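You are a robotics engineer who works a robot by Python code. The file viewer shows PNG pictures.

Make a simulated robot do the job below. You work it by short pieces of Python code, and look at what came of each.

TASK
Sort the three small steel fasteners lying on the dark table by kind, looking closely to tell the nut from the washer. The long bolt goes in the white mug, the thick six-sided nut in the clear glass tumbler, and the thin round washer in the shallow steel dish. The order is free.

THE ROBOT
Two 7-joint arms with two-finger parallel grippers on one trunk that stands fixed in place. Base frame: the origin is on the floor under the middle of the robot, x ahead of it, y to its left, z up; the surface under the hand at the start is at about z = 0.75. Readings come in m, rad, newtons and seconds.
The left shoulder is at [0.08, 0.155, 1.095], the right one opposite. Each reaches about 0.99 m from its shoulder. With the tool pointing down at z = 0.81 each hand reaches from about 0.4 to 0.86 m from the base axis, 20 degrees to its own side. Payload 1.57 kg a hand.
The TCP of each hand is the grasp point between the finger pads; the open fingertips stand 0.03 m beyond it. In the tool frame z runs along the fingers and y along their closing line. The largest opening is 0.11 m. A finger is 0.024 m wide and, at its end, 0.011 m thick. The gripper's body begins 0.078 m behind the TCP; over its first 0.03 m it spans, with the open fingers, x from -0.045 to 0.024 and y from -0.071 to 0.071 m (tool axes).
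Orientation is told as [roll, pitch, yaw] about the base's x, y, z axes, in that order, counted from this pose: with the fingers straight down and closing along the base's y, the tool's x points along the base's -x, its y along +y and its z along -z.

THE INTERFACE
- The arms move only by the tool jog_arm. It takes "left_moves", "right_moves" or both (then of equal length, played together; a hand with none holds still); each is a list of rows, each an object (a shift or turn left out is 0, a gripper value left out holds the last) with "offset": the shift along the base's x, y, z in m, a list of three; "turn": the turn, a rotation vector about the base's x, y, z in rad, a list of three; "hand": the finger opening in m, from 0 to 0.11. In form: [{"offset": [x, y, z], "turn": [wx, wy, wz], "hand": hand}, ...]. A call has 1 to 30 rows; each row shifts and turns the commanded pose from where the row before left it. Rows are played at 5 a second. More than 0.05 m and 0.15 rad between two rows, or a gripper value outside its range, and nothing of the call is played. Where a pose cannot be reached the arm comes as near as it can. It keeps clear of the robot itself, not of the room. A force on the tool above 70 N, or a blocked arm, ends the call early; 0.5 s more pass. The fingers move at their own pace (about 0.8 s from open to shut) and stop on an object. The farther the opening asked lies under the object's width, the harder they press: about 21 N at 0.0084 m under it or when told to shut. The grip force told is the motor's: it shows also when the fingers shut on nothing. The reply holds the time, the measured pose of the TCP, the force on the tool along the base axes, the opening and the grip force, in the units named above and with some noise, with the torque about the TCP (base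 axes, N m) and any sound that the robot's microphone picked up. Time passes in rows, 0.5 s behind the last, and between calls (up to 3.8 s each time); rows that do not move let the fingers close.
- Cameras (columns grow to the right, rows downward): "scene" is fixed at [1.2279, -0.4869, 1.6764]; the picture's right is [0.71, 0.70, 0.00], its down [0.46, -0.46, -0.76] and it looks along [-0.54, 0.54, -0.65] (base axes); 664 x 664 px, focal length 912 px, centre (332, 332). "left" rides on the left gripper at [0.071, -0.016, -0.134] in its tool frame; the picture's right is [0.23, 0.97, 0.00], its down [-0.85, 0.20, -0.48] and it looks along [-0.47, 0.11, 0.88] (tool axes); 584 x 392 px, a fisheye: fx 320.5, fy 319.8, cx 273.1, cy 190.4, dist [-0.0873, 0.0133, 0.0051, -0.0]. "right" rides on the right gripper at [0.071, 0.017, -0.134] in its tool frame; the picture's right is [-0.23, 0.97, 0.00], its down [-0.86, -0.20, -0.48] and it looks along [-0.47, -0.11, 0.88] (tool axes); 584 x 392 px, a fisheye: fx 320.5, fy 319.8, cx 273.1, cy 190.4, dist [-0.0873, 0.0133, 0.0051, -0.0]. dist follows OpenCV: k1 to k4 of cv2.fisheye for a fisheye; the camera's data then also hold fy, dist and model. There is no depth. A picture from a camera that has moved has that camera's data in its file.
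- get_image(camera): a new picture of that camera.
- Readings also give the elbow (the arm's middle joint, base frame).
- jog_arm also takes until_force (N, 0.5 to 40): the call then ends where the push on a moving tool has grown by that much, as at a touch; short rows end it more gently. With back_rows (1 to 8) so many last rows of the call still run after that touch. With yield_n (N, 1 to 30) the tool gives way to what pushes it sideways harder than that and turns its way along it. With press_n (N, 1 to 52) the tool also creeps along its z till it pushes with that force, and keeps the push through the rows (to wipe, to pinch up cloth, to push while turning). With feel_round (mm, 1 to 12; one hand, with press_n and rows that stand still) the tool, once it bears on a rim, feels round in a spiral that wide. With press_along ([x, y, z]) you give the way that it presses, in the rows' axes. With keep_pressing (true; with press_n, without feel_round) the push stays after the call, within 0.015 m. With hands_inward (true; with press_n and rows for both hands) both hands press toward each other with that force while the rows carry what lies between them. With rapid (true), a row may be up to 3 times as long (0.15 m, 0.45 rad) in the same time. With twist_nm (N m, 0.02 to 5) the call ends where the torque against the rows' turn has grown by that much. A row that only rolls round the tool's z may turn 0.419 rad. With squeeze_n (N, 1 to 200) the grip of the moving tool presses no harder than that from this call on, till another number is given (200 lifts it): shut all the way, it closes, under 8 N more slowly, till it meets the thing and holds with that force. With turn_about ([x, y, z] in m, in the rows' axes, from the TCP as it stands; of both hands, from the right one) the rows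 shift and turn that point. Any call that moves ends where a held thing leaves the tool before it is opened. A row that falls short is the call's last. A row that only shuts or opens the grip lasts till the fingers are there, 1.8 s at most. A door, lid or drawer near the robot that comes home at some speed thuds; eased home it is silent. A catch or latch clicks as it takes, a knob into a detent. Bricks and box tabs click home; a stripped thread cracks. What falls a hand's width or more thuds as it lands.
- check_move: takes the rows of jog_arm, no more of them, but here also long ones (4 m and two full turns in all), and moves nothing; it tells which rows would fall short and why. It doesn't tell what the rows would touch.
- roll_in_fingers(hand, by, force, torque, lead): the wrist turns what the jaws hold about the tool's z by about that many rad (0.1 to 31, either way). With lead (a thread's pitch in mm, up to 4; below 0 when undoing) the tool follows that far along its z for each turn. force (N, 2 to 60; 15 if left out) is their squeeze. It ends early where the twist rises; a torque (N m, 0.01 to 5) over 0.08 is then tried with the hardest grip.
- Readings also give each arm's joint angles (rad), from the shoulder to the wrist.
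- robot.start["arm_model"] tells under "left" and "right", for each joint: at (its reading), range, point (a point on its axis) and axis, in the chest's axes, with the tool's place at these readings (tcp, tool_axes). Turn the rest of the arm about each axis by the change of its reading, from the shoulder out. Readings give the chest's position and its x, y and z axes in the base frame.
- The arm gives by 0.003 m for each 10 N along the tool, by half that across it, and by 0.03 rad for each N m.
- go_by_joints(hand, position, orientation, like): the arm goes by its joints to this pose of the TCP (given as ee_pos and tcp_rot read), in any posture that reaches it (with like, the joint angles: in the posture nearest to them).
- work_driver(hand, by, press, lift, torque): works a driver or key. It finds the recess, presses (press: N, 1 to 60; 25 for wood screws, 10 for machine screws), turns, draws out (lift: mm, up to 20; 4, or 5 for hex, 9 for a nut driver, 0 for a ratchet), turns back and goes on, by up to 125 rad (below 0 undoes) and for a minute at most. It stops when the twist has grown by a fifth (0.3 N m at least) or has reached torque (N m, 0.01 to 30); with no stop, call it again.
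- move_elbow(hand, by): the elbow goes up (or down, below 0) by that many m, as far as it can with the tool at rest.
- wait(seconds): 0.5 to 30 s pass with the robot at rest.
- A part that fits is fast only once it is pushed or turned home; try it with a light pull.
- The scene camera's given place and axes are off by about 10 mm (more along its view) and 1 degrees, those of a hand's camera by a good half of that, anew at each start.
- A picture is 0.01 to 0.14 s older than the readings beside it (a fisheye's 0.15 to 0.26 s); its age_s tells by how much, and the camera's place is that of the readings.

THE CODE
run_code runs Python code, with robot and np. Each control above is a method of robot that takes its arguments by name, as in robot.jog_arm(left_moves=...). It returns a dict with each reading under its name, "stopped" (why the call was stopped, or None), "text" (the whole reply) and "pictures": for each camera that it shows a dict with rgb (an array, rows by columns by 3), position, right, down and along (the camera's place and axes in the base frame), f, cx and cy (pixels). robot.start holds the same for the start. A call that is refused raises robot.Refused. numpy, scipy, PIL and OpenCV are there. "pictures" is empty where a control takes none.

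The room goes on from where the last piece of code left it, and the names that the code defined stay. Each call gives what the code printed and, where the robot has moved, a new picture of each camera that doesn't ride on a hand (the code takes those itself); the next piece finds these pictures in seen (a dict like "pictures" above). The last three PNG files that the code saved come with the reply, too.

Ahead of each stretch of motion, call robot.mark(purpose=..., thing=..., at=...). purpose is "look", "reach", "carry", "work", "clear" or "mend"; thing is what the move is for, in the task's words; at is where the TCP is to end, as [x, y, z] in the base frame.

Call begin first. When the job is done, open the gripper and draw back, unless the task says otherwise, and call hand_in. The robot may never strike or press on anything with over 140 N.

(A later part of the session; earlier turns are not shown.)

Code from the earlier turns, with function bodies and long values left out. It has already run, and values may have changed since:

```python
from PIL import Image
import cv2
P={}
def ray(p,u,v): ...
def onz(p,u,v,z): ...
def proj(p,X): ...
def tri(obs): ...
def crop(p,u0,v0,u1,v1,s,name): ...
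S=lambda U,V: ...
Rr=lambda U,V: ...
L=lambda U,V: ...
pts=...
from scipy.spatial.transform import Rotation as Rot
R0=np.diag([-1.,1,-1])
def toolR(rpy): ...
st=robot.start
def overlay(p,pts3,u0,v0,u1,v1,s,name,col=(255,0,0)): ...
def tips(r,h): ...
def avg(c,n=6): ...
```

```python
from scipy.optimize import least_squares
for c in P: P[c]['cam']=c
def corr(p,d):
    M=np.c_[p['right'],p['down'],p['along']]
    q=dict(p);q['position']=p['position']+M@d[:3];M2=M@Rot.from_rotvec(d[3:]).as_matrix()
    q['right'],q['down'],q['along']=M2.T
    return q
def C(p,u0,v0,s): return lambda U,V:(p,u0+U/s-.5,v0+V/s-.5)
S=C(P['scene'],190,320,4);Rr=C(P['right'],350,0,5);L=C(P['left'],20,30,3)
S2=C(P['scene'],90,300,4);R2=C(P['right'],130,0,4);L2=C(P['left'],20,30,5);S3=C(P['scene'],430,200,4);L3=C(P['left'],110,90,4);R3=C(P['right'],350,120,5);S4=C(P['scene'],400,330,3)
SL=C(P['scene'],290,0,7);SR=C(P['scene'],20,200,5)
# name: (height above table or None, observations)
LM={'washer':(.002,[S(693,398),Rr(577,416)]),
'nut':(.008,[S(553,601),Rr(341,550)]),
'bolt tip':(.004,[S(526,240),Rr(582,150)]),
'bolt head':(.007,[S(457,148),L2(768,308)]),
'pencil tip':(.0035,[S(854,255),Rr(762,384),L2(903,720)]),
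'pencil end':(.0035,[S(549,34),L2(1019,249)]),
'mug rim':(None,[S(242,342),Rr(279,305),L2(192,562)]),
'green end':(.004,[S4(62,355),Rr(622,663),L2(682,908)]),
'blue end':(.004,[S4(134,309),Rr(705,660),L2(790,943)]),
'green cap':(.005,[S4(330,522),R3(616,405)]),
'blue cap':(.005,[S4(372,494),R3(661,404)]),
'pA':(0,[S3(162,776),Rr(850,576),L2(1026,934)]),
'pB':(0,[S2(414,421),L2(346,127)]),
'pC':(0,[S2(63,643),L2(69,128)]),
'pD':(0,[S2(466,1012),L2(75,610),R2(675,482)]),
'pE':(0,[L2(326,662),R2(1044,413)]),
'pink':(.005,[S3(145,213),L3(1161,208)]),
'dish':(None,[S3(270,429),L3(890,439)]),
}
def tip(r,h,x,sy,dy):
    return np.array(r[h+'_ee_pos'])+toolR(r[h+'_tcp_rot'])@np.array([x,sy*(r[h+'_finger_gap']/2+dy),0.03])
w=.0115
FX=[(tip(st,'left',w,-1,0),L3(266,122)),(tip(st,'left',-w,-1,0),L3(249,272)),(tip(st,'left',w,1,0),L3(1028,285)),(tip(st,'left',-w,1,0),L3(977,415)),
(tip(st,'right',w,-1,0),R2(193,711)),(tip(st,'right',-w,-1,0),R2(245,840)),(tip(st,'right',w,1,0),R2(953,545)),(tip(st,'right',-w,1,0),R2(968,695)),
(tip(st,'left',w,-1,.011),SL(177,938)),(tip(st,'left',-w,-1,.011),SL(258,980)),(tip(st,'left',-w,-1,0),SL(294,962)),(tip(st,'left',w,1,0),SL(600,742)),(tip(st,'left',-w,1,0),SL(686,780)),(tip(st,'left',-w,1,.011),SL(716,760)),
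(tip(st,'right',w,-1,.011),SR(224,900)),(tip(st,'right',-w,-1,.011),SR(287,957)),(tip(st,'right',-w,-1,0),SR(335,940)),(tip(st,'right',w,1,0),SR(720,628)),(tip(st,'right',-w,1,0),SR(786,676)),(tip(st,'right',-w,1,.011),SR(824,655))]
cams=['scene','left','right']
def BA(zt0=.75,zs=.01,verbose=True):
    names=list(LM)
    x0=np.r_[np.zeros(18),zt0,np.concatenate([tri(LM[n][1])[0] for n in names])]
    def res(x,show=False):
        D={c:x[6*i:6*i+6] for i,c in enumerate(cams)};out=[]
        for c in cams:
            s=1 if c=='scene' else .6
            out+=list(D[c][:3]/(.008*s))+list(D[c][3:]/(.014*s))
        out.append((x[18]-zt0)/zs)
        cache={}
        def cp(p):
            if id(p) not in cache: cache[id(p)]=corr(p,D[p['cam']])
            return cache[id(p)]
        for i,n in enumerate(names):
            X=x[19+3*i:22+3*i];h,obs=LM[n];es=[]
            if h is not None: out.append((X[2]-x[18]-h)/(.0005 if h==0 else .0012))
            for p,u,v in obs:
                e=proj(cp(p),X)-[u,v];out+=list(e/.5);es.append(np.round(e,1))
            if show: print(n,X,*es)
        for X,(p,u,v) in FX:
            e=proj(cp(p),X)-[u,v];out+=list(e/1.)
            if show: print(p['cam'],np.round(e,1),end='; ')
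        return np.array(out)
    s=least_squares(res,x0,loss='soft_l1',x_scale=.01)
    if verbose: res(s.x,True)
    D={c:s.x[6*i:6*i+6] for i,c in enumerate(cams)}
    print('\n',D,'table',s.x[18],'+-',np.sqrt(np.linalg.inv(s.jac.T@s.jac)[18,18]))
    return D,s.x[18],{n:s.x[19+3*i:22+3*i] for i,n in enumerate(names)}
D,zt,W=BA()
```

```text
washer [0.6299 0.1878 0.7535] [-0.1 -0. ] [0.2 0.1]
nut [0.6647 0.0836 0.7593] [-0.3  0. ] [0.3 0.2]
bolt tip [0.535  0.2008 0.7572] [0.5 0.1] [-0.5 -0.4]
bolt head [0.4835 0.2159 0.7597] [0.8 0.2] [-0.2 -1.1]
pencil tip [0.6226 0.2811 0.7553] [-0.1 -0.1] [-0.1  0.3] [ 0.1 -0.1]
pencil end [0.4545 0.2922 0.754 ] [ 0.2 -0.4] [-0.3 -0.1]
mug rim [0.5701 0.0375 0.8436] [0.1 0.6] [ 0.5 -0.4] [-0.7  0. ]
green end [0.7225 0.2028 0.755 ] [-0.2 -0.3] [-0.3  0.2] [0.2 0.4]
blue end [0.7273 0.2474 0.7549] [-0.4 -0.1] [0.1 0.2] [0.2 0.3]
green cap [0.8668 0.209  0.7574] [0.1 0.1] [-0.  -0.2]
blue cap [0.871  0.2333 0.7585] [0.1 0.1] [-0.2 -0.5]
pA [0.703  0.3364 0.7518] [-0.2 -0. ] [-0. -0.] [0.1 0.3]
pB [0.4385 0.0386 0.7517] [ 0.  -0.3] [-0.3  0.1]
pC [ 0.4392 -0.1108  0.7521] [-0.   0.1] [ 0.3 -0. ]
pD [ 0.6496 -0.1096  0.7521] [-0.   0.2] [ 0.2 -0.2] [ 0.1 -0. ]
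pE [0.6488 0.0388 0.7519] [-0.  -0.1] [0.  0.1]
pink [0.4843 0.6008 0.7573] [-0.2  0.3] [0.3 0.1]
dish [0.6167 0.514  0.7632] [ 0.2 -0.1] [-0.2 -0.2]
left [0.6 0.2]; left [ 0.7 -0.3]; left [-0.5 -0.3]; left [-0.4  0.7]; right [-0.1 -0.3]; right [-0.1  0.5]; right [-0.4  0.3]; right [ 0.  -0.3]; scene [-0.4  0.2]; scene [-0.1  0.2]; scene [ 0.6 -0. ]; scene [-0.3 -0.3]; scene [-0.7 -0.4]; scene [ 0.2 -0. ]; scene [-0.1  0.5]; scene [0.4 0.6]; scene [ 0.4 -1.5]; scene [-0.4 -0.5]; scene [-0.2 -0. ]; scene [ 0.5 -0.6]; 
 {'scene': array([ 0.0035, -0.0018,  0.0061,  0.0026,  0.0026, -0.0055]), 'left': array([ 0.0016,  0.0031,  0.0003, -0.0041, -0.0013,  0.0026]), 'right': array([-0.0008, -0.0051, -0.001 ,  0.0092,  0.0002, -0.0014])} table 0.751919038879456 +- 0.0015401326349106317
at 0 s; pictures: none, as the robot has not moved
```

```python
def cc(o): return (corr(o[0],D[o[0]['cam']]),o[1],o[2])
def circ(pts):
    pts=np.array(pts)[:,:2];A=np.c_[2*pts,np.ones(len(pts))];s=np.linalg.lstsq(A,(pts**2).sum(1),rcond=None)[0]
    r=np.sqrt(s[2]+s[0]**2+s[1]**2);return s[:2],round(r,4),round(np.std(np.linalg.norm(pts-s[:2],axis=1)),4)
def cz(obs,z): return circ([onz(*cc(o),z) for o in obs])
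print('mug outer',cz([Rr(137,300),Rr(265,151),Rr(419,315),Rr(290,461)],.8436),cz([S(119,345),S(245,253),S(366,338),S(240,433)],.8436))
print('mug inner',cz([Rr(153,300),Rr(267,167),Rr(405,315),Rr(290,446)],.8436),cz([S(131,345),S(245,262),S(354,338),S(240,420)],.8436))
print('glass base',cz([S(675,1050),S(720,1097),S(780,1110),S(840,1096),S(887,1052)],zt))
for z in(.83,.84,.85,.86): print('glass rim',z,cz([S(654,830),S(790,711),S(936,825),S(800,940),S(700,915),S(890,745)],z))
for z in(.775,.785,.795): print('dish rim',z,cz([S3(89,360),S3(220,261),S3(355,283),S3(270,492),S3(170,462),S3(390,480)],z),cz([L3(728,470),L3(790,352),L3(900,310),L3(995,330),L(930,640),L3(1025,545)],z))
print('laptop base corner',onz(*cc(S3(388,772)),zt),'hinge',onz(*cc(S3(447,765)),zt+.02))
for z in (.92,.95,.98,1.0): print('lid top',z,onz(*cc(S3(348,160)),z))
print('stapler top end',tri([cc(S(478,640)),cc(R2(1085,560))]), 'base corner',onz(*cc(R2(1045,475)),zt+.008), onz(*cc(S(533,760)),zt+.008))
print('washer d',cz([S(658,398),S(693,371),S(729,398),S(693,425)],zt+.002),cz([S(675,398),S(693,384),S(709,398),S(693,410)],zt+.002))
print('nut d',cz([S(524,603),S(553,578),S(581,601),S(553,623)],zt+.008))
print('bolt',onz(*cc(S(452,138)),zt+.008),onz(*cc(S(527,241)),zt+.004),onz(*cc(L2(770,300)),zt+.008))
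crop(P['scene'],290,340,340,390,16,'a.png');crop(P['scene'],313,457,343,487,24,'b.png');crop(P['right'],403,95,433,125,24,'c.png')
```

```text
mug outer (array([0.571 , 0.0382]), np.float64(0.0404), np.float64(0.0003)) (array([0.5689, 0.0386]), np.float64(0.0402), np.float64(0.0006))
mug inner (array([0.5711, 0.0381]), np.float64(0.0362), np.float64(0.0004)) (array([0.5684, 0.0391]), np.float64(0.0358), np.float64(0.0001))
glass base (array([0.8209, 0.0229]), np.float64(0.0343), np.float64(0.0004))
glass rim 0.83 (array([0.8158, 0.0301]), np.float64(0.0408), np.float64(0.0007))
glass rim 0.84 (array([0.8206, 0.024 ]), np.float64(0.0403), np.float64(0.0007))
glass rim 0.85 (array([0.8255, 0.018 ]), np.float64(0.0398), np.float64(0.0007))
glass rim 0.86 (array([0.8304, 0.0119]), np.float64(0.0393), np.float64(0.0007))
dish rim 0.775 (array([0.6043, 0.5312]), np.float64(0.0752), np.float64(0.001)) (array([0.6256, 0.5202]), np.float64(0.0771), np.float64(0.0011))
dish rim 0.785 (array([0.6112, 0.5199]), np.float64(0.0744), np.float64(0.001)) (array([0.62  , 0.5166]), np.float64(0.0755), np.float64(0.0011))
dish rim 0.795 (array([0.6181, 0.5087]), np.float64(0.0735), np.float64(0.001)) (array([0.6145, 0.5129]), np.float64(0.0738), np.float64(0.001))
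laptop base corner [0.7598 0.3963 0.7519] hinge [0.7826 0.3951 0.7719]
lid top 0.92 [0.6469 0.4883 0.92  ]
lid top 0.95 [0.6699 0.4498 0.95  ]
lid top 0.98 [0.693  0.4112 0.98  ]
lid top 1.0 [0.7084 0.3855 1.    ]
stapler top end (array([0.6892, 0.0285, 0.8073]), [np.float64(0.0015302276534527733), np.float64(0.001530227653452777)]) base corner [0.6714 0.0333 0.7599] [0.7073 0.0327 0.7599]
washer d (array([0.6304, 0.1879]), np.float64(0.0128), np.float64(0.0003)) (array([0.6297, 0.1878]), np.float64(0.0062), np.float64(0.0002))
nut d (array([0.665 , 0.0835]), np.float64(0.0095), np.float64(0.0001))
bolt [0.4771 0.2177 0.7599] [0.534  0.2011 0.7559] [0.4825 0.2169 0.7599]
at 0 s; pictures: a.png, b.png, c.png
```

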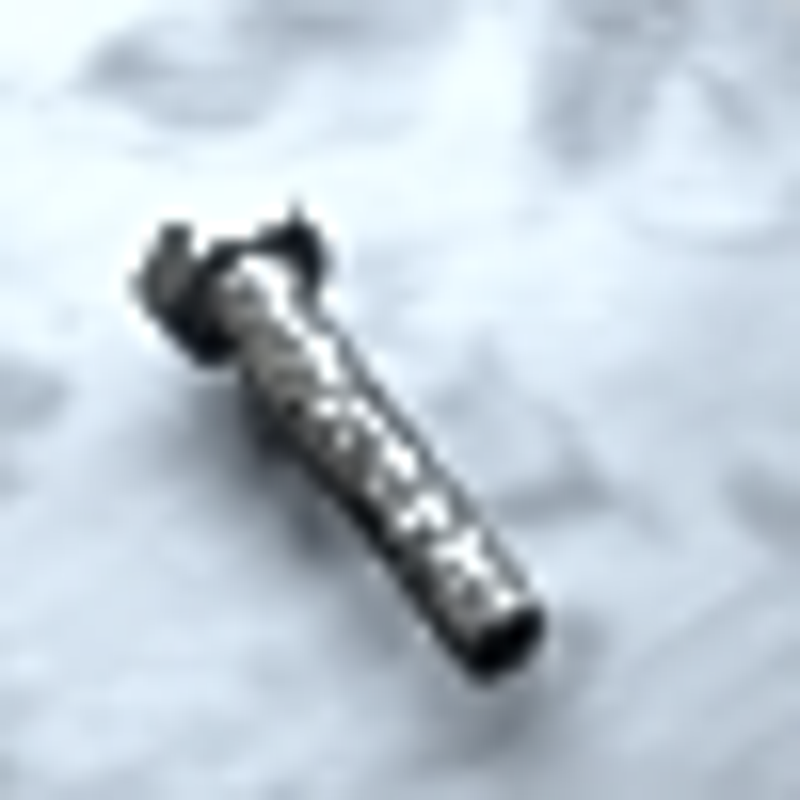

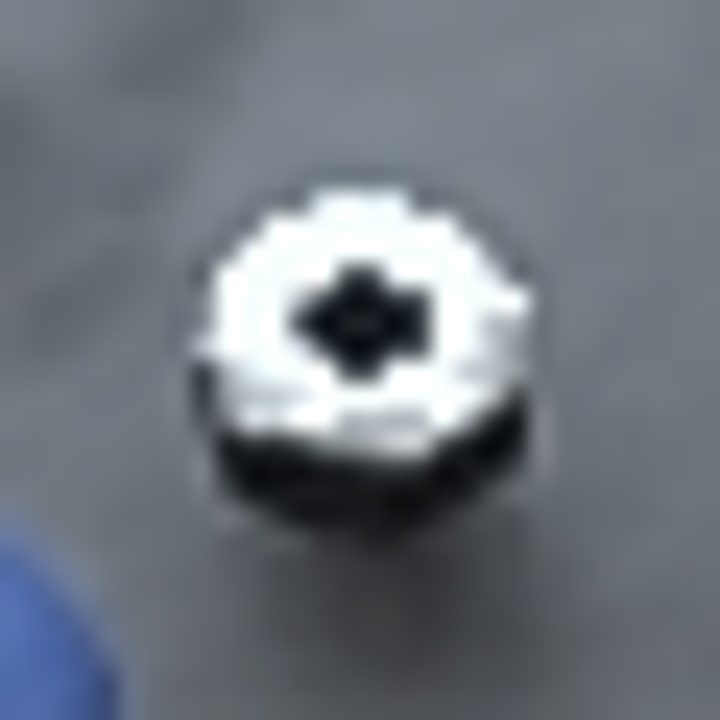

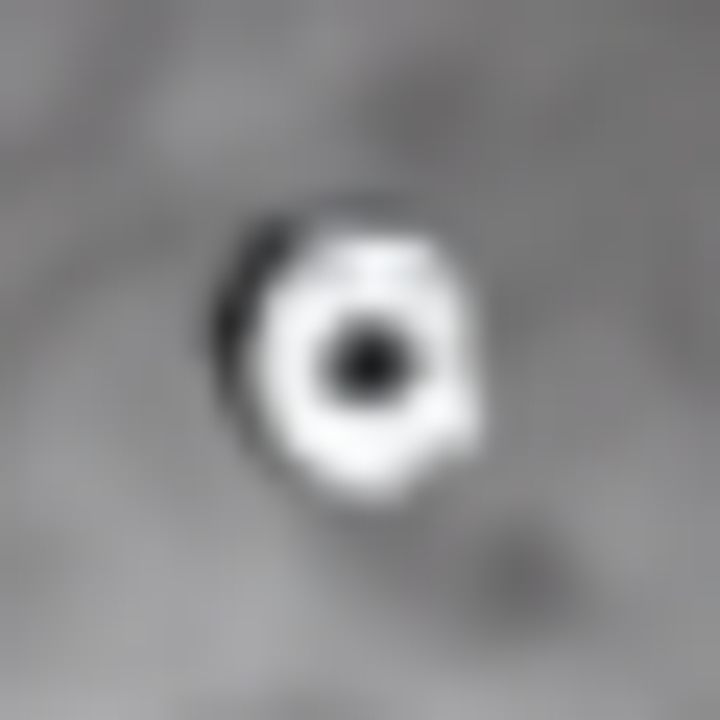

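```python
cmd={'p':np.array(st['left_ee_pos'],float),'yaw':0.0,'g':0.11}
way=[([.507,.209,.83],-.285),([.507,.209,.783],-.285),([.507,.209,.90],-.285),([.570,.038,.90],-.285),([.570,.038,.797],-.285),([.570,.038,.90],-.285),([.665,.084,.90],-.285),([.665,.084,.783],-.285),([.665,.084,.90],-.285),([.821,.023,.90],-.285),([.821,.023,.80],-.285),([.821,.023,.90],-.285),([.63,.188,.85],-.1),([.63,.188,.782],-.1),([.6,.5,.85],0),([.6,.5,.795],0)]
rows=[];p=cmd['p'];y=0
for q,yy in way:
    rows.append({'offset':list(np.array(q)-p),'turn':[0,0,yy-y],'hand':.03});p=np.array(q);y=yy
print(robot.check_move(left_moves=rows)['text'])
```

```text
left hand would fall short: row 10, 11, 12 (row 10: the arm is stretched; short by 0.01 m and 0.0 rad; another posture of the arm reaches the last pose)
at 0 s; pictures: scene
```

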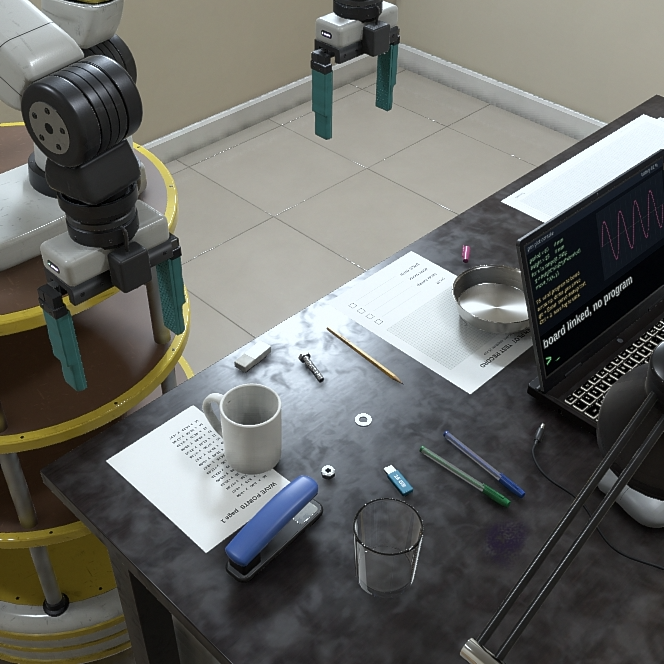

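```python
def RR(yaw,lean=0,az=-.18):
    # fingers lean outward along azimuth az
    ax=np.array([np.sin(az),-np.cos(az),0])
    return Rot.from_rotvec(ax*lean)*Rot.from_rotvec([0,0,yaw])
def chk(way,hand='left',p=None,R=None):
    rows=[];p=np.array(st[hand+'_ee_pos']) if p is None else p;R=Rot.identity() if R is None else R
    for q,R2_ in way:
        rows.append({'offset':list(np.array(q)-p),'turn':list((R2_*R.inv()).as_rotvec()),'hand':.03});p=np.array(q);R=R2_
    return robot.check_move(**{hand+'_moves':rows})['text']
print(RR(0,.1).apply([0,0,-1]))
pre=[(q,RR(y)) for q,y in way[:9]]
for lean in(.03,.05,.08,.12):
    print(lean,chk(pre+[([.821,.023,.89],RR(-.285,lean)),([.821,.023,.80],RR(-.285,lean))]))
for lean in(0,.05,.1):
    print('R',lean,chk([([.665,.084,.90],RR(0)),([.665,.084,.783],RR(0)),([.665,.084,.90],RR(0)),([.821,.023,.89],RR(0,lean,.23)),([.821,.023,.80],RR(0,lean,.23))],'right'))
```

```text
[ 0.0982 -0.0179 -0.995 ]
0.03 every row is in reach
0.05 every row is in reach
0.08 every row is in reach
0.12 every row is in reach
R 0 right hand would fall short: row 4, 5 (row 4: the arm is stretched; short by 0.023 m and 0.0 rad; no clear posture reaches the last pose from here; it does with the tool turned by [0.367, -0.367, 0.0] rad about the base axes)
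R 0.05 right hand would fall short: row 4, 5 (row 4: the arm is stretched; short by 0.009 m and 0.0 rad; no clear posture reaches the last pose from here; it does with the tool turned by [0.0, -0.262, 0.0] rad about the base axes)
R 0.1 every row is in reach
at 0 s; pictures: scene
```

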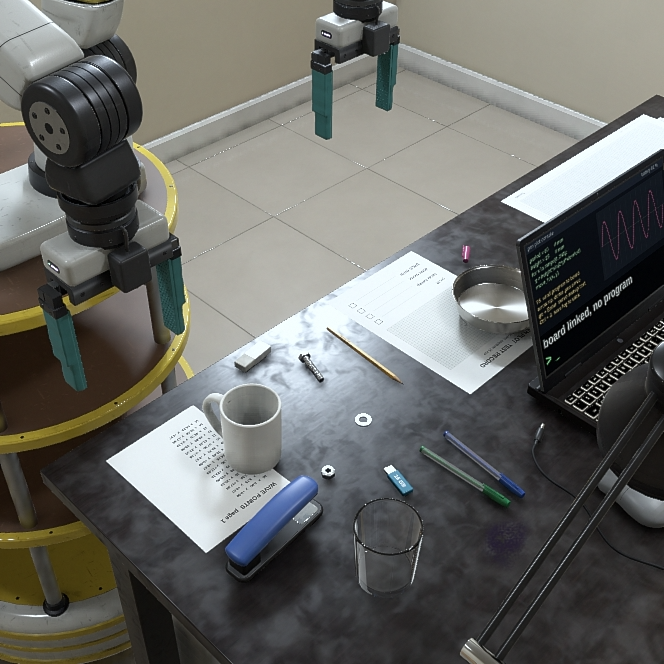

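```python
from scipy.spatial.transform import Slerp
cmd={'p':np.array(st['left_ee_pos'],float),'R':Rot.identity(),'g':0.11}
def poly(pts,rad):
    pts=[np.array(a,float) for a in pts];out=[pts[0]]
    for i in range(1,len(pts)-1):
        a,b,c=pts[i-1:i+2];la,lc=np.linalg.norm(a-b),np.linalg.norm(c-b)
        rr=rad[i-1] if hasattr(rad,'__len__') else rad
        A=b+(a-b)/la*min(rr,la*(1 if i==1 else .5));Cc=b+(c-b)/lc*min(rr,lc*(1 if i==len(pts)-2 else .5))
        out+=[(1-t)**2*A+2*t*(1-t)*b+t*t*Cc for t in np.linspace(0,1,20)]
    out.append(pts[-1]);return np.array(out)
def plan(pts,R=None,g=None,v=.18,rad=.03,rwin=(0,1),gwin=(0,1),nmin=2):
    Q=poly([cmd['p']]+list(pts),rad);s=np.r_[0,np.cumsum(np.linalg.norm(np.diff(Q,axis=0),axis=1))]
    R=cmd['R'] if R is None else R;rv=(R*cmd['R'].inv()).as_rotvec()
    n=nmin
    while True:
        t=(np.arange(n)+.5)/n;k=min(.5,3/n);wv=np.sin(np.pi/2*np.clip(np.minimum(t,1-t)/k,0,1));f=np.r_[0,np.cumsum(wv)/wv.sum()]
        X=np.c_[[np.interp(f*s[-1],s,Q[:,j]) for j in range(3)]].T
        fr=np.clip((f-rwin[0])/(rwin[1]-rwin[0]),0,1)
        if np.linalg.norm(np.diff(X,axis=0),axis=1).max()<=v/5 and np.diff(fr).max()*np.linalg.norm(rv)<=.13: break
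        n+=1
    fg=np.clip((f-gwin[0])/(gwin[1]-gwin[0]),0,1);rows=[]
    for i in range(n):
        row={'offset':[float(a) for a in X[i+1]-X[i]],'turn':[float(a) for a in rv*(fr[i+1]-fr[i])]}
        if g is not None and fg[i+1]>0: row['hand']=float(g if abs(g-cmd['g'])<.03 else cmd['g']+(g-cmd['g'])*fg[i+1])
        rows.append(row)
    return rows,X,R
def show(r):
    print('stopped',r['stopped'],'t',r['clock'],'pos',r['left_ee_pos'],'rot',r['left_tcp_rot'],'F',r['left_force'],'T',r['left_torque'],'gap',r['left_finger_gap'],'grip',r['left_gripper_force'],'cmd',cmd['p'])
    for l in r['text'].split('\n'):
        if not l.startswith(('left_','right_','chest','clock')): print('  |',l)
def go(pts,R=None,g=None,kw={},**k):
    global last
    rows,X,R=plan(pts,R,g,**k)
    r=robot.jog_arm(left_moves=rows,**kw);last=r
    cmd['p']=X[-1].copy();cmd['R']=R
    if g is not None: cmd['g']=g
    if r['stopped']: cmd['p']=np.array(r['left_ee_pos'],float)
    print(len(rows),'rows');show(r);return r
def look(n=4):
    p=avg('left',n);p['cam']='left';return p
bolt=np.array([.507,.209])
robot.mark(purpose='reach',thing='long bolt',at=[.507,.209,.784])
r=go([[*bolt,.90],[*bolt,.825]],RR(-.285),.032,rad=.07,v=.22,rwin=(0,.85),gwin=(0,.8))
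P1=look();r1=r
overlay(corr(P1,D['left']),tips(r,'left')+list(W.values()),0,0,584,392,2,'a.png')
overlay(corr(P1,D['left']),tips(r,'left')+list(W.values()),200,50,360,210,6,'b.png')
```

```text
10 rows
stopped None t 3.1 pos [0.5047, 0.208, 0.8266] rot [0.002, 0.0, -0.285] F [-0.2, 0.3, -0.6] T [0.0, 0.01, 0.01] gap 0.0319 grip 0.0 cmd [0.507 0.209 0.825]
  | left joints allow a turn about the tool's z of: [3.665, -4.538]
at 3 s; pictures: scene, a.png, b.png
```

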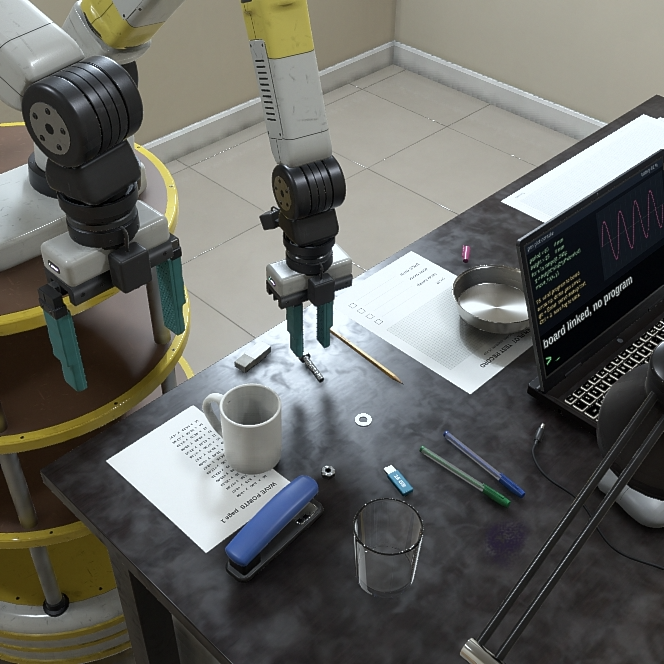

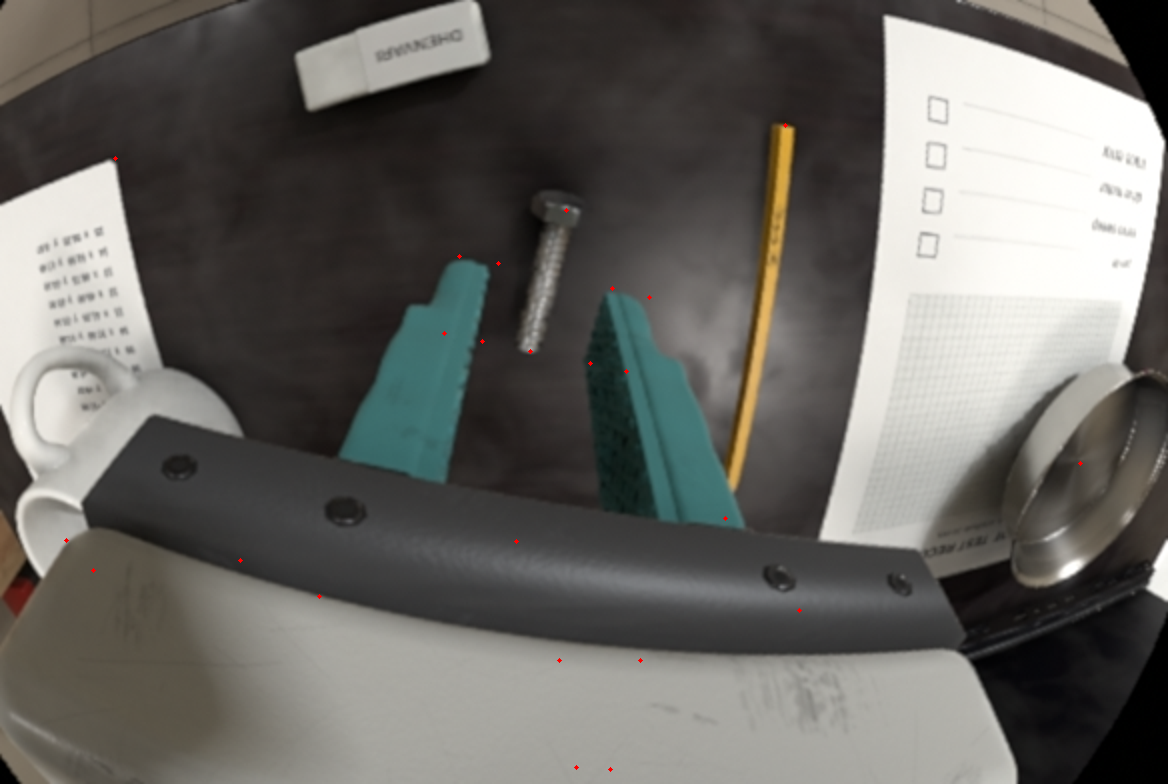

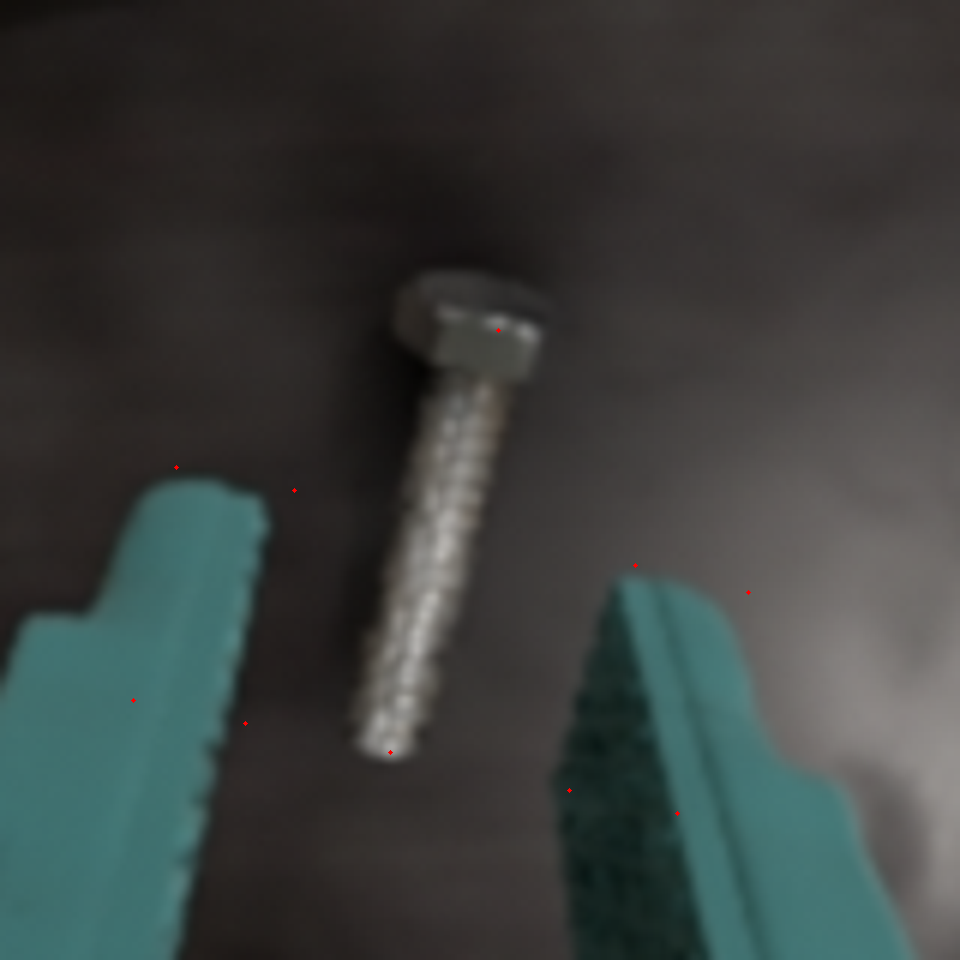

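```python
p0=P['left'];M0=np.c_[p0['right'],p0['down'],p0['along']]
Rt0=toolR(st['left_tcp_rot']);tc=M0.T@(np.array(st['left_ee_pos'])-p0['position']);Rc=M0.T@Rt0
print(Rt0.T@(p0['position']-np.array(st['left_ee_pos'])),Rc)
def tcp_of(p):
    M=np.c_[p['right'],p['down'],p['along']];return p['position']+M@tc,Rot.from_matrix(M@Rc@R0).as_euler('xyz')
print(tcp_of(P1))
for i in range(3): print(tcp_of(look(1)))
B=C(P1,200,50,6);A=C(P1,0,0,2)
h=onz(*cc(B(474,300)),zt+.0085);n=onz(*cc(B(467,395)),zt+.0078);t=onz(*cc(B(388,750)),zt+.0045)
print(h,n,t,(h+t)/2,np.linalg.norm(h-t),np.arctan2(*(t-n)[1::-1]))
```

```text
[ 0.0718 -0.0156 -0.1335] [[ 0.2262  0.974   0.0005]
 [-0.8532  0.1984 -0.4827]
 [-0.4702  0.1087  0.8759]]
(array([0.505 , 0.2062, 0.8269]), array([ 0.0012,  0.0023, -0.2816]))
(array([0.505 , 0.2062, 0.8269]), array([ 0.0012,  0.0023, -0.2816]))
(array([0.505 , 0.2062, 0.8269]), array([ 0.0012,  0.0023, -0.2816]))
(array([0.505 , 0.2062, 0.8269]), array([ 0.0012,  0.0023, -0.2816]))
[0.4799 0.2135 0.7604] [0.4909 0.2122 0.7597] [0.5351 0.2005 0.7564] [0.5075 0.207  0.7584] 0.056789475494502334 -0.2571854036677897
at 3 s; pictures: none, as the robot has not moved
```

```python
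def rd(p,g):
    t,e=tcp_of(p);return {'left_ee_pos':t,'left_tcp_rot':e,'left_finger_gap':g}
overlay(corr(P1,D['left']),tips(rd(P1,.0319),'left')+list(W.values()),200,50,420,210,6,'a.png')
overlay(corr(P1,D['left']),list(W.values()),0,50,140,300,5,'b.png')
Sc1=avg('scene',3);Sc1['cam']='scene'
overlay(corr(Sc1,D['scene']),tips(rd(P1,.0319),'left'),270,300,350,390,10,'c.png')
```

```text
at 3 s; pictures: a.png, b.png, c.png
```

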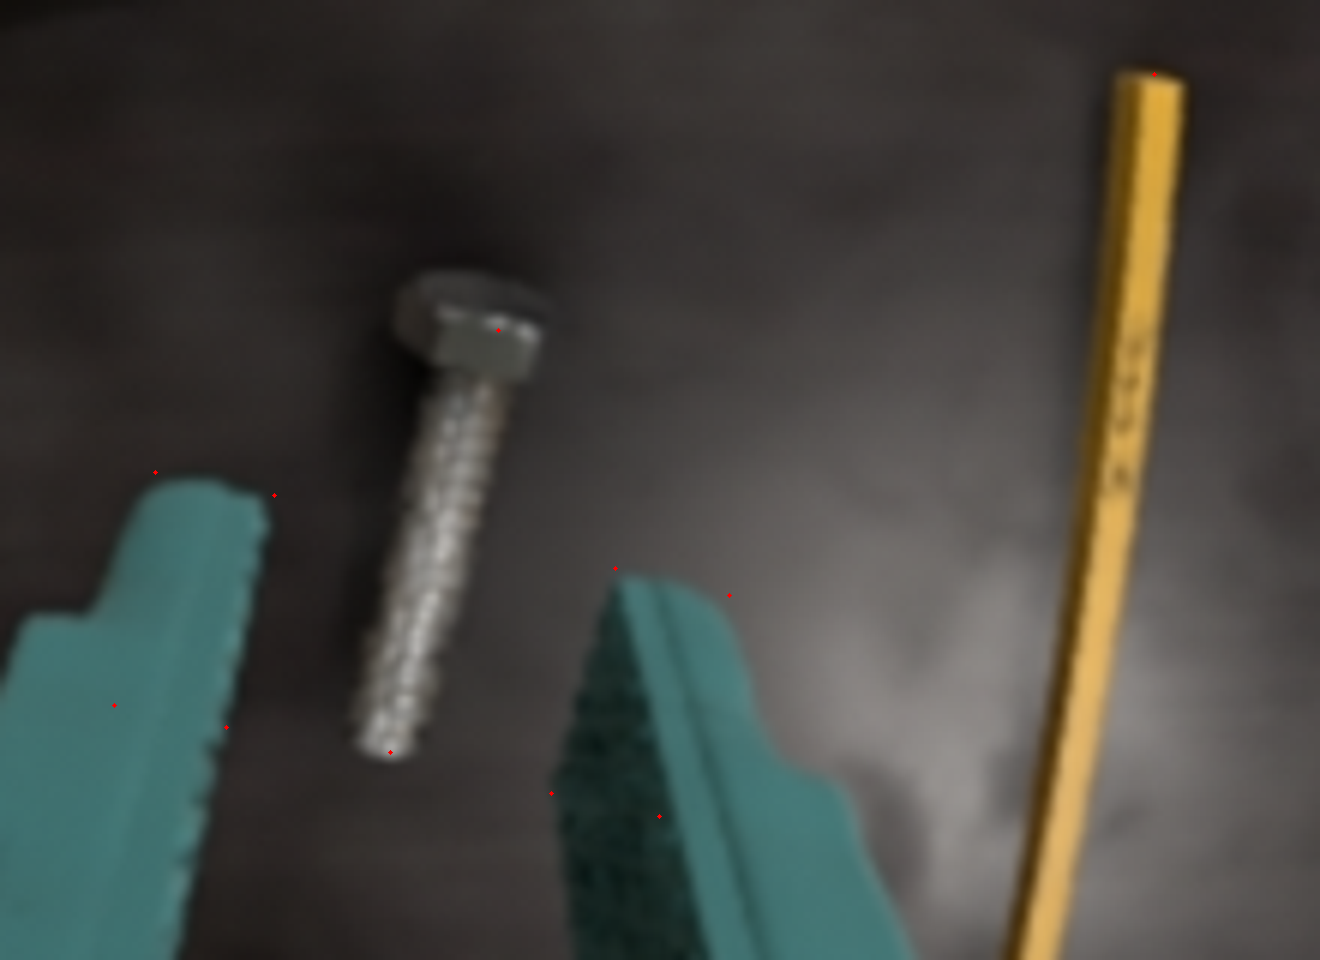

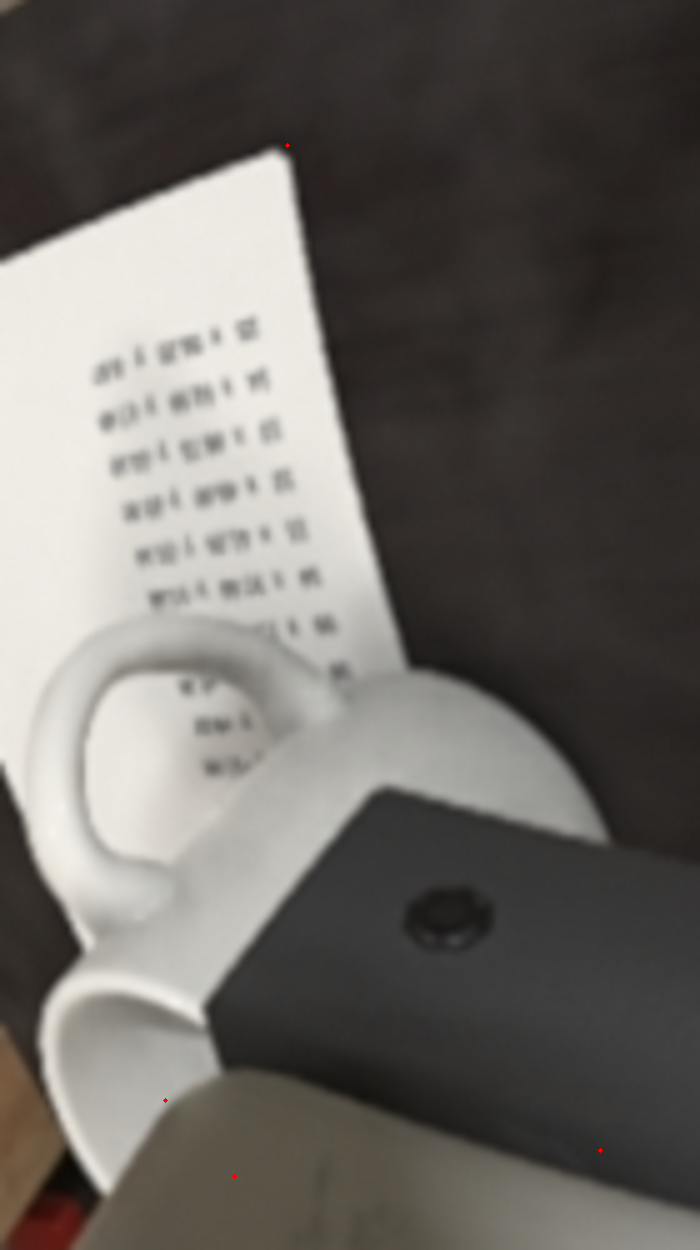

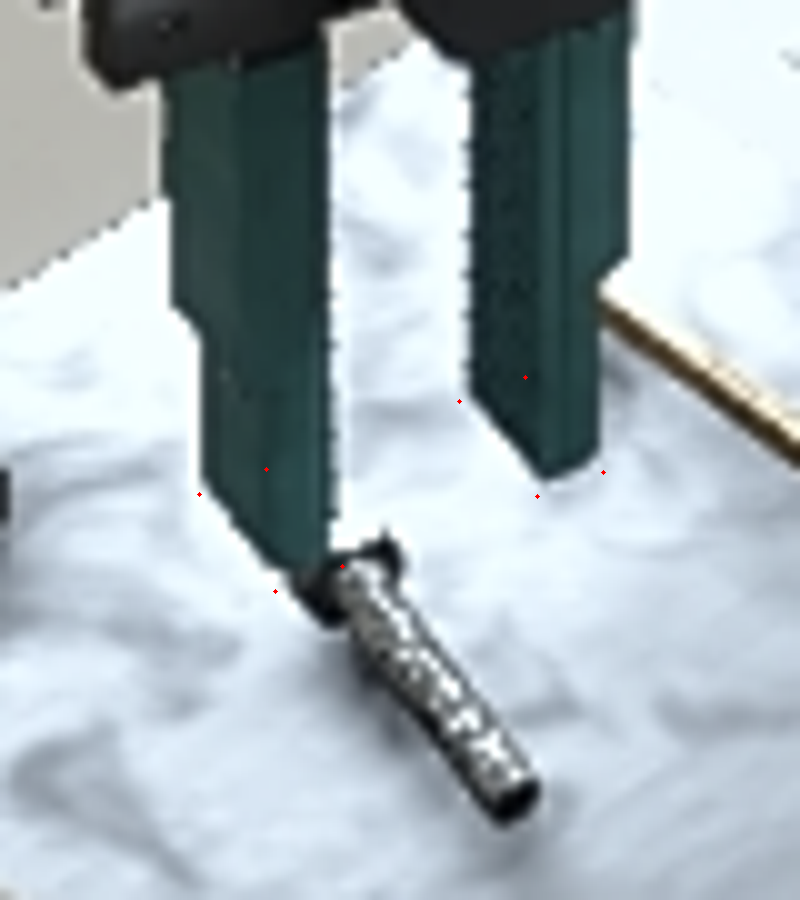

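```python
t,e=tcp_of(P1)
tgt=np.array([.5072,.2075,.7830])
robot.mark(purpose='reach',thing='long bolt',at=list(tgt))
r=go([cmd['p']+tgt-t],RR(-.262),v=.06,kw=dict(until_force=4))
P2=look();print(tcp_of(P2))
overlay(corr(P2,D['left']),tips(rd(P2,.0319),'left'),200,70,360,230,6,'a.png')
```

```text
6 rows
stopped None t 5.5 pos [0.5077, 0.2114, 0.7831] rot [-0.001, 0.004, -0.269] F [0.0, -0.4, 1.0] T [-0.03, -0.03, -0.01] gap 0.0319 grip 0.0 cmd [0.5092 0.2103 0.7811]
  | left joints allow a turn about the tool's z of: [3.665, -4.538]
(array([0.5069, 0.2094, 0.783 ]), array([-0.0002,  0.0081, -0.2669]))
at 6 s; pictures: scene, a.png
```

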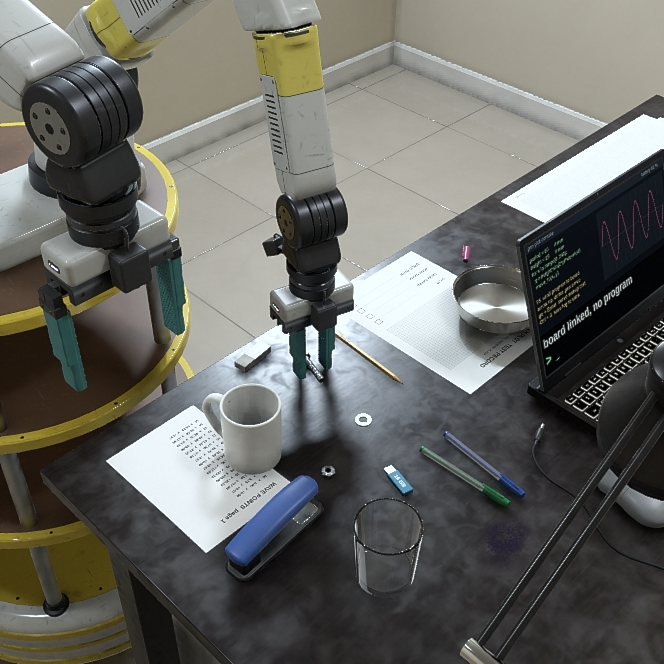

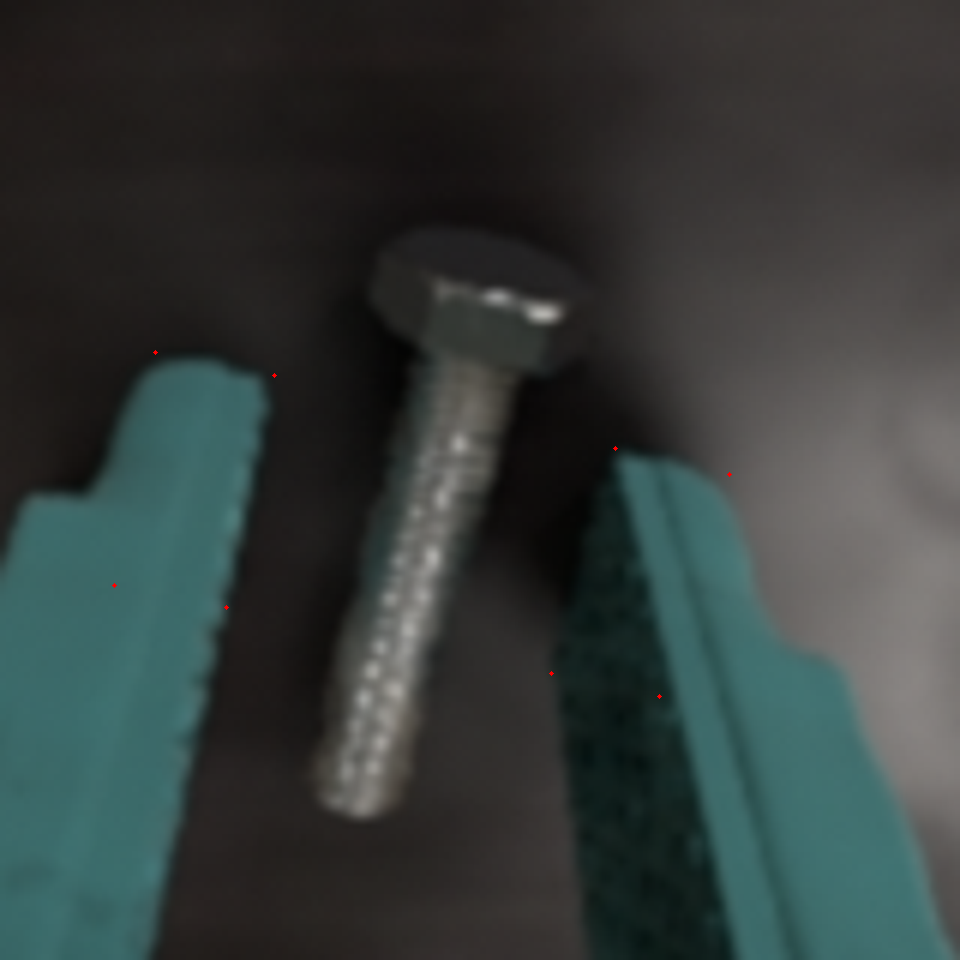

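```python
def grip(g,**kw):
    global last
    r=robot.jog_arm(left_moves=[{'hand':g}],**kw);cmd['g']=g;last=r;show(r);return r
r=grip(0.0)
P3=look();print(tcp_of(P3))
overlay(corr(P3,D['left']),tips(rd(P3,r['left_finger_gap']),'left'),200,70,360,230,6,'a.png')
```

```text
stopped None t 6.3 pos [0.5077, 0.2086, 0.784] rot [0.001, 0.004, -0.257] F [0.4, 0.7, 0.9] T [-0.03, -0.03, -0.01] gap 0.0085 grip 21.3 cmd [0.5092 0.2103 0.7811]
  | left joints allow a turn about the tool's z of: [3.665, -4.538]
(array([0.5072, 0.2081, 0.7832]), array([-0.0011,  0.01  , -0.2567]))
at 6 s; pictures: scene, a.png
```

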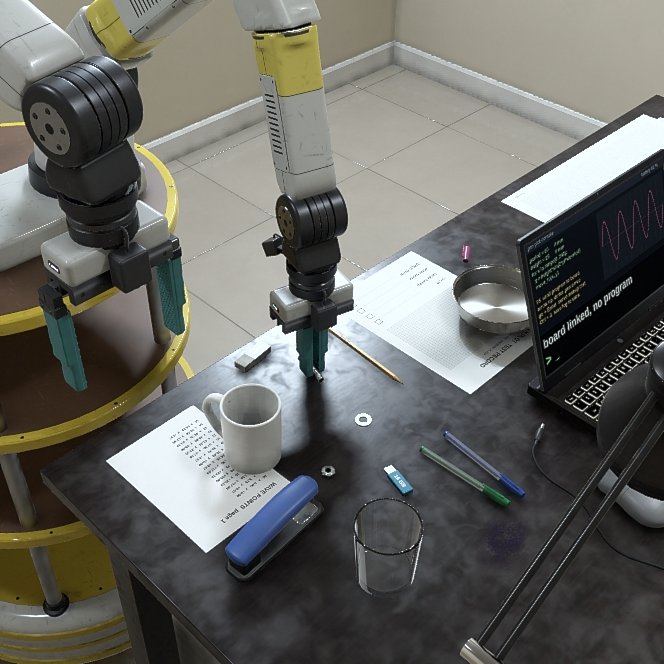

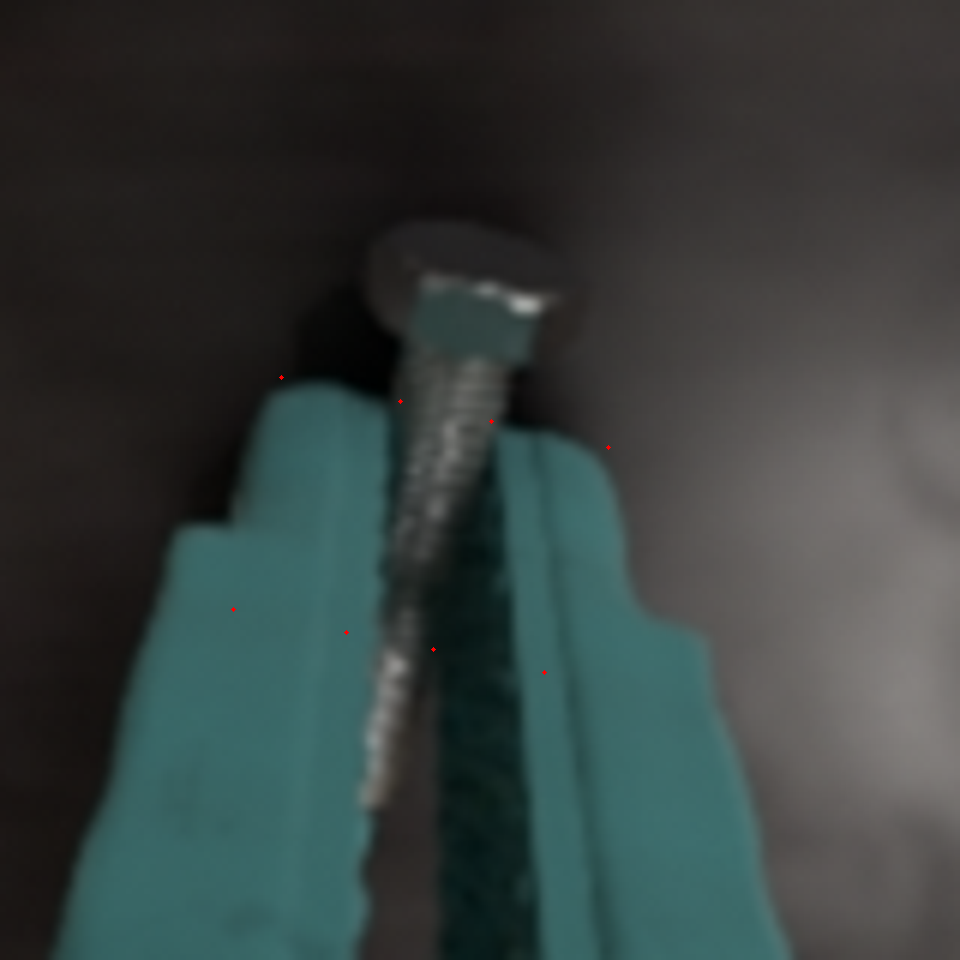

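```python
bias=np.array([.002,.002,-.002])
mug=np.array([.570,.038])
robot.mark(purpose='carry',thing='long bolt',at=[.570,.038,.795])
r=go([[*cmd['p'][:2],.905],np.array([*mug,.890])+bias],rad=.085,v=.18)
P4=look();print(tcp_of(P4))
ring=lambda c,r,z,n=24:[[c[0]+r*np.cos(a),c[1]+r*np.sin(a),z] for a in np.linspace(0,2*np.pi,n,endpoint=False)]
overlay(corr(P4,D['left']),ring(mug,.036,.8436)+ring(mug,.0403,.8436)+[W['nut'],W['washer']],160,40,460,270,4,'a.png')
```

```text
10 rows
stopped stopped in row 8 (left hand): the held thing left the tool; the commanded pose is now the measured one t 8.1 pos [0.5487, 0.0985, 0.8929] rot [0.003, 0.008, -0.258] F [-0.2, -0.2, 0.3] T [-0.03, 0.01, 0.0] gap 0.0 grip 16.7 cmd [0.5487 0.0985 0.8929]
  | left joints allow a turn about the tool's z of: [3.84, -4.014]
  | heard: thud
  | stopped in row 8 (left hand): the held thing left the tool; the commanded pose is now the measured one
(array([0.5484, 0.0963, 0.8925]), array([ 0.0004,  0.0117, -0.2555]))
at 8 s; pictures: scene, a.png
```

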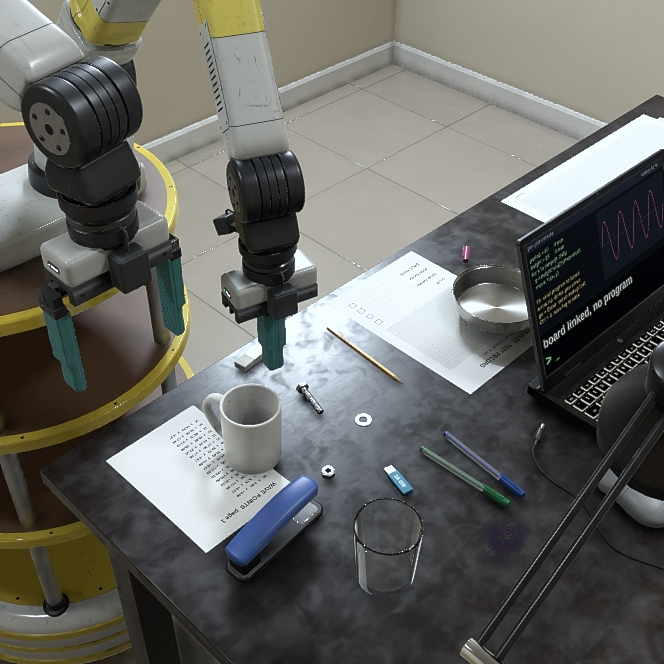

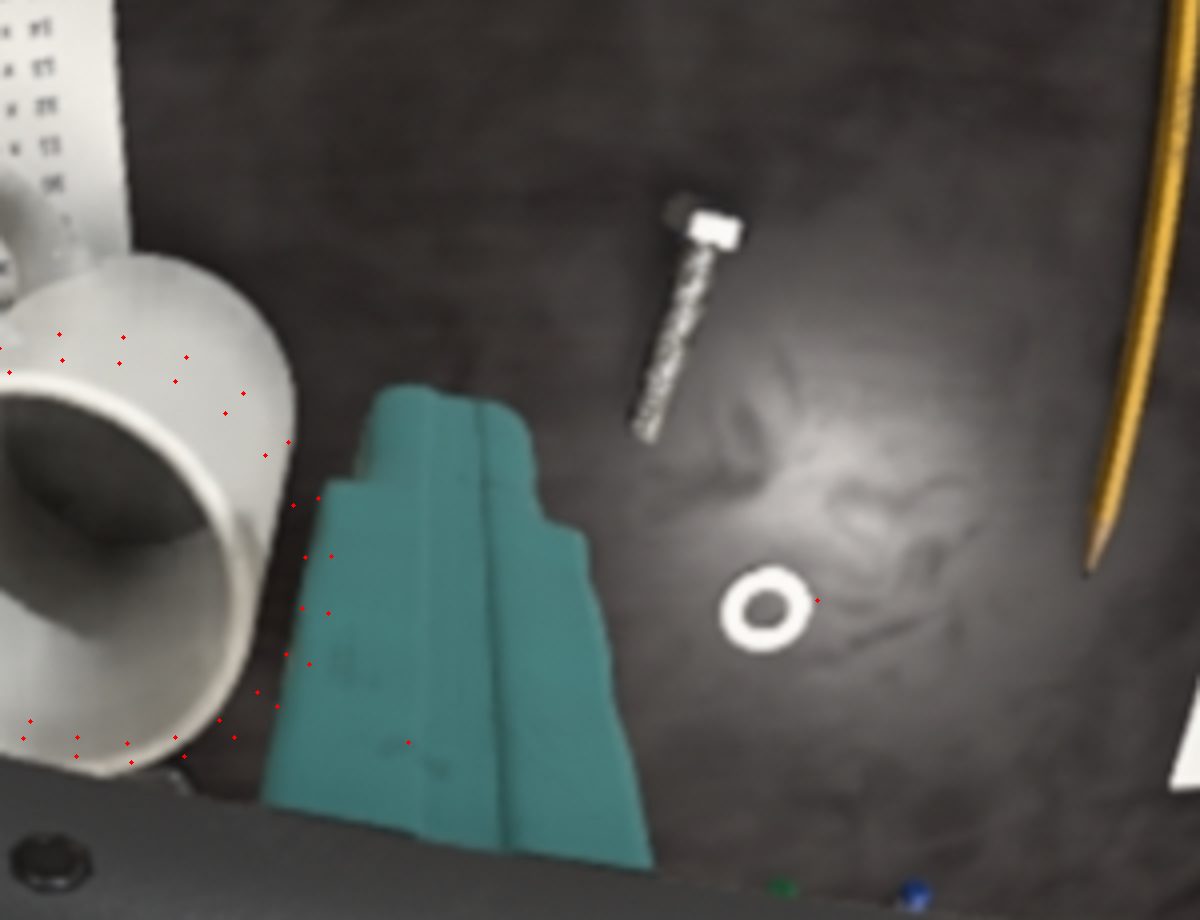

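```python
print(last['text'])
r=robot.wait(seconds=0.5);show(r)
P4=look();print(tcp_of(P4))
overlay(corr(P4,D['left']),ring(mug,.036,.8436)+ring(mug,.0403,.8436)+list(W.values()),0,0,584,392,2,'a.png')
overlay(corr(P4,D['left']),list(W.values()),280,50,500,280,5,'b.png')
Sc2=avg('scene',3);Sc2['cam']='scene'
crop(Sc2,285,370,345,430,14,'c.png')
```

```text
clock: 8.1
left_ee_pos: [0.5487, 0.0985, 0.8929]
left_tcp_rot: [0.003, 0.008, -0.258]
left_force: [-0.2, -0.2, 0.3]
left_torque: [-0.03, 0.01, 0.0]
left_finger_gap: 0.0
left_gripper_force: 16.7
left_joint angles: [-0.091, 0.588, 0.056, 1.983, -0.333, 0.621, 0.157]
left_elbow: [0.3272, 0.1787, 1.401]
right_ee_pos: [0.5916, -0.134, 1.0827]
right_tcp_rot: [-0.001, 0.002, 0.0]
right_force: [-0.2, 0.0, 0.2]
right_torque: [-0.01, 0.02, -0.03]
right_finger_gap: 0.11
right_gripper_force: 0.3
right_joint angles: [-0.098, 0.386, 0.019, 1.656, -0.185, 1.122, 0.199]
right_elbow: [0.2647, -0.1935, 1.4432]
left joints allow a turn about the tool's z of: [3.84, -4.014]
chest position: [0.0827, -0.0006, 1.094]
chest axes: [[1.0, 0.0003, -0.0035], [-0.0003, 1.0, 0.0003], [0.0035, -0.0003, 1.0]]
heard: thud
stopped in row 8 (left hand): the held thing left the tool; the commanded pose is now the measured one
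stopped None t 8.6 pos [0.5483, 0.0983, 0.893] rot [0.0, 0.002, -0.258] F [-0.4, -0.6, 0.8] T [0.0, -0.02, -0.02] gap 0.0 grip 17.2 cmd [0.5487 0.0985 0.8929]
(array([0.5486, 0.0963, 0.8915]), array([-0.001 ,  0.0081, -0.2565]))
at 9 s; pictures: scene, a.png, b.png, c.png
```

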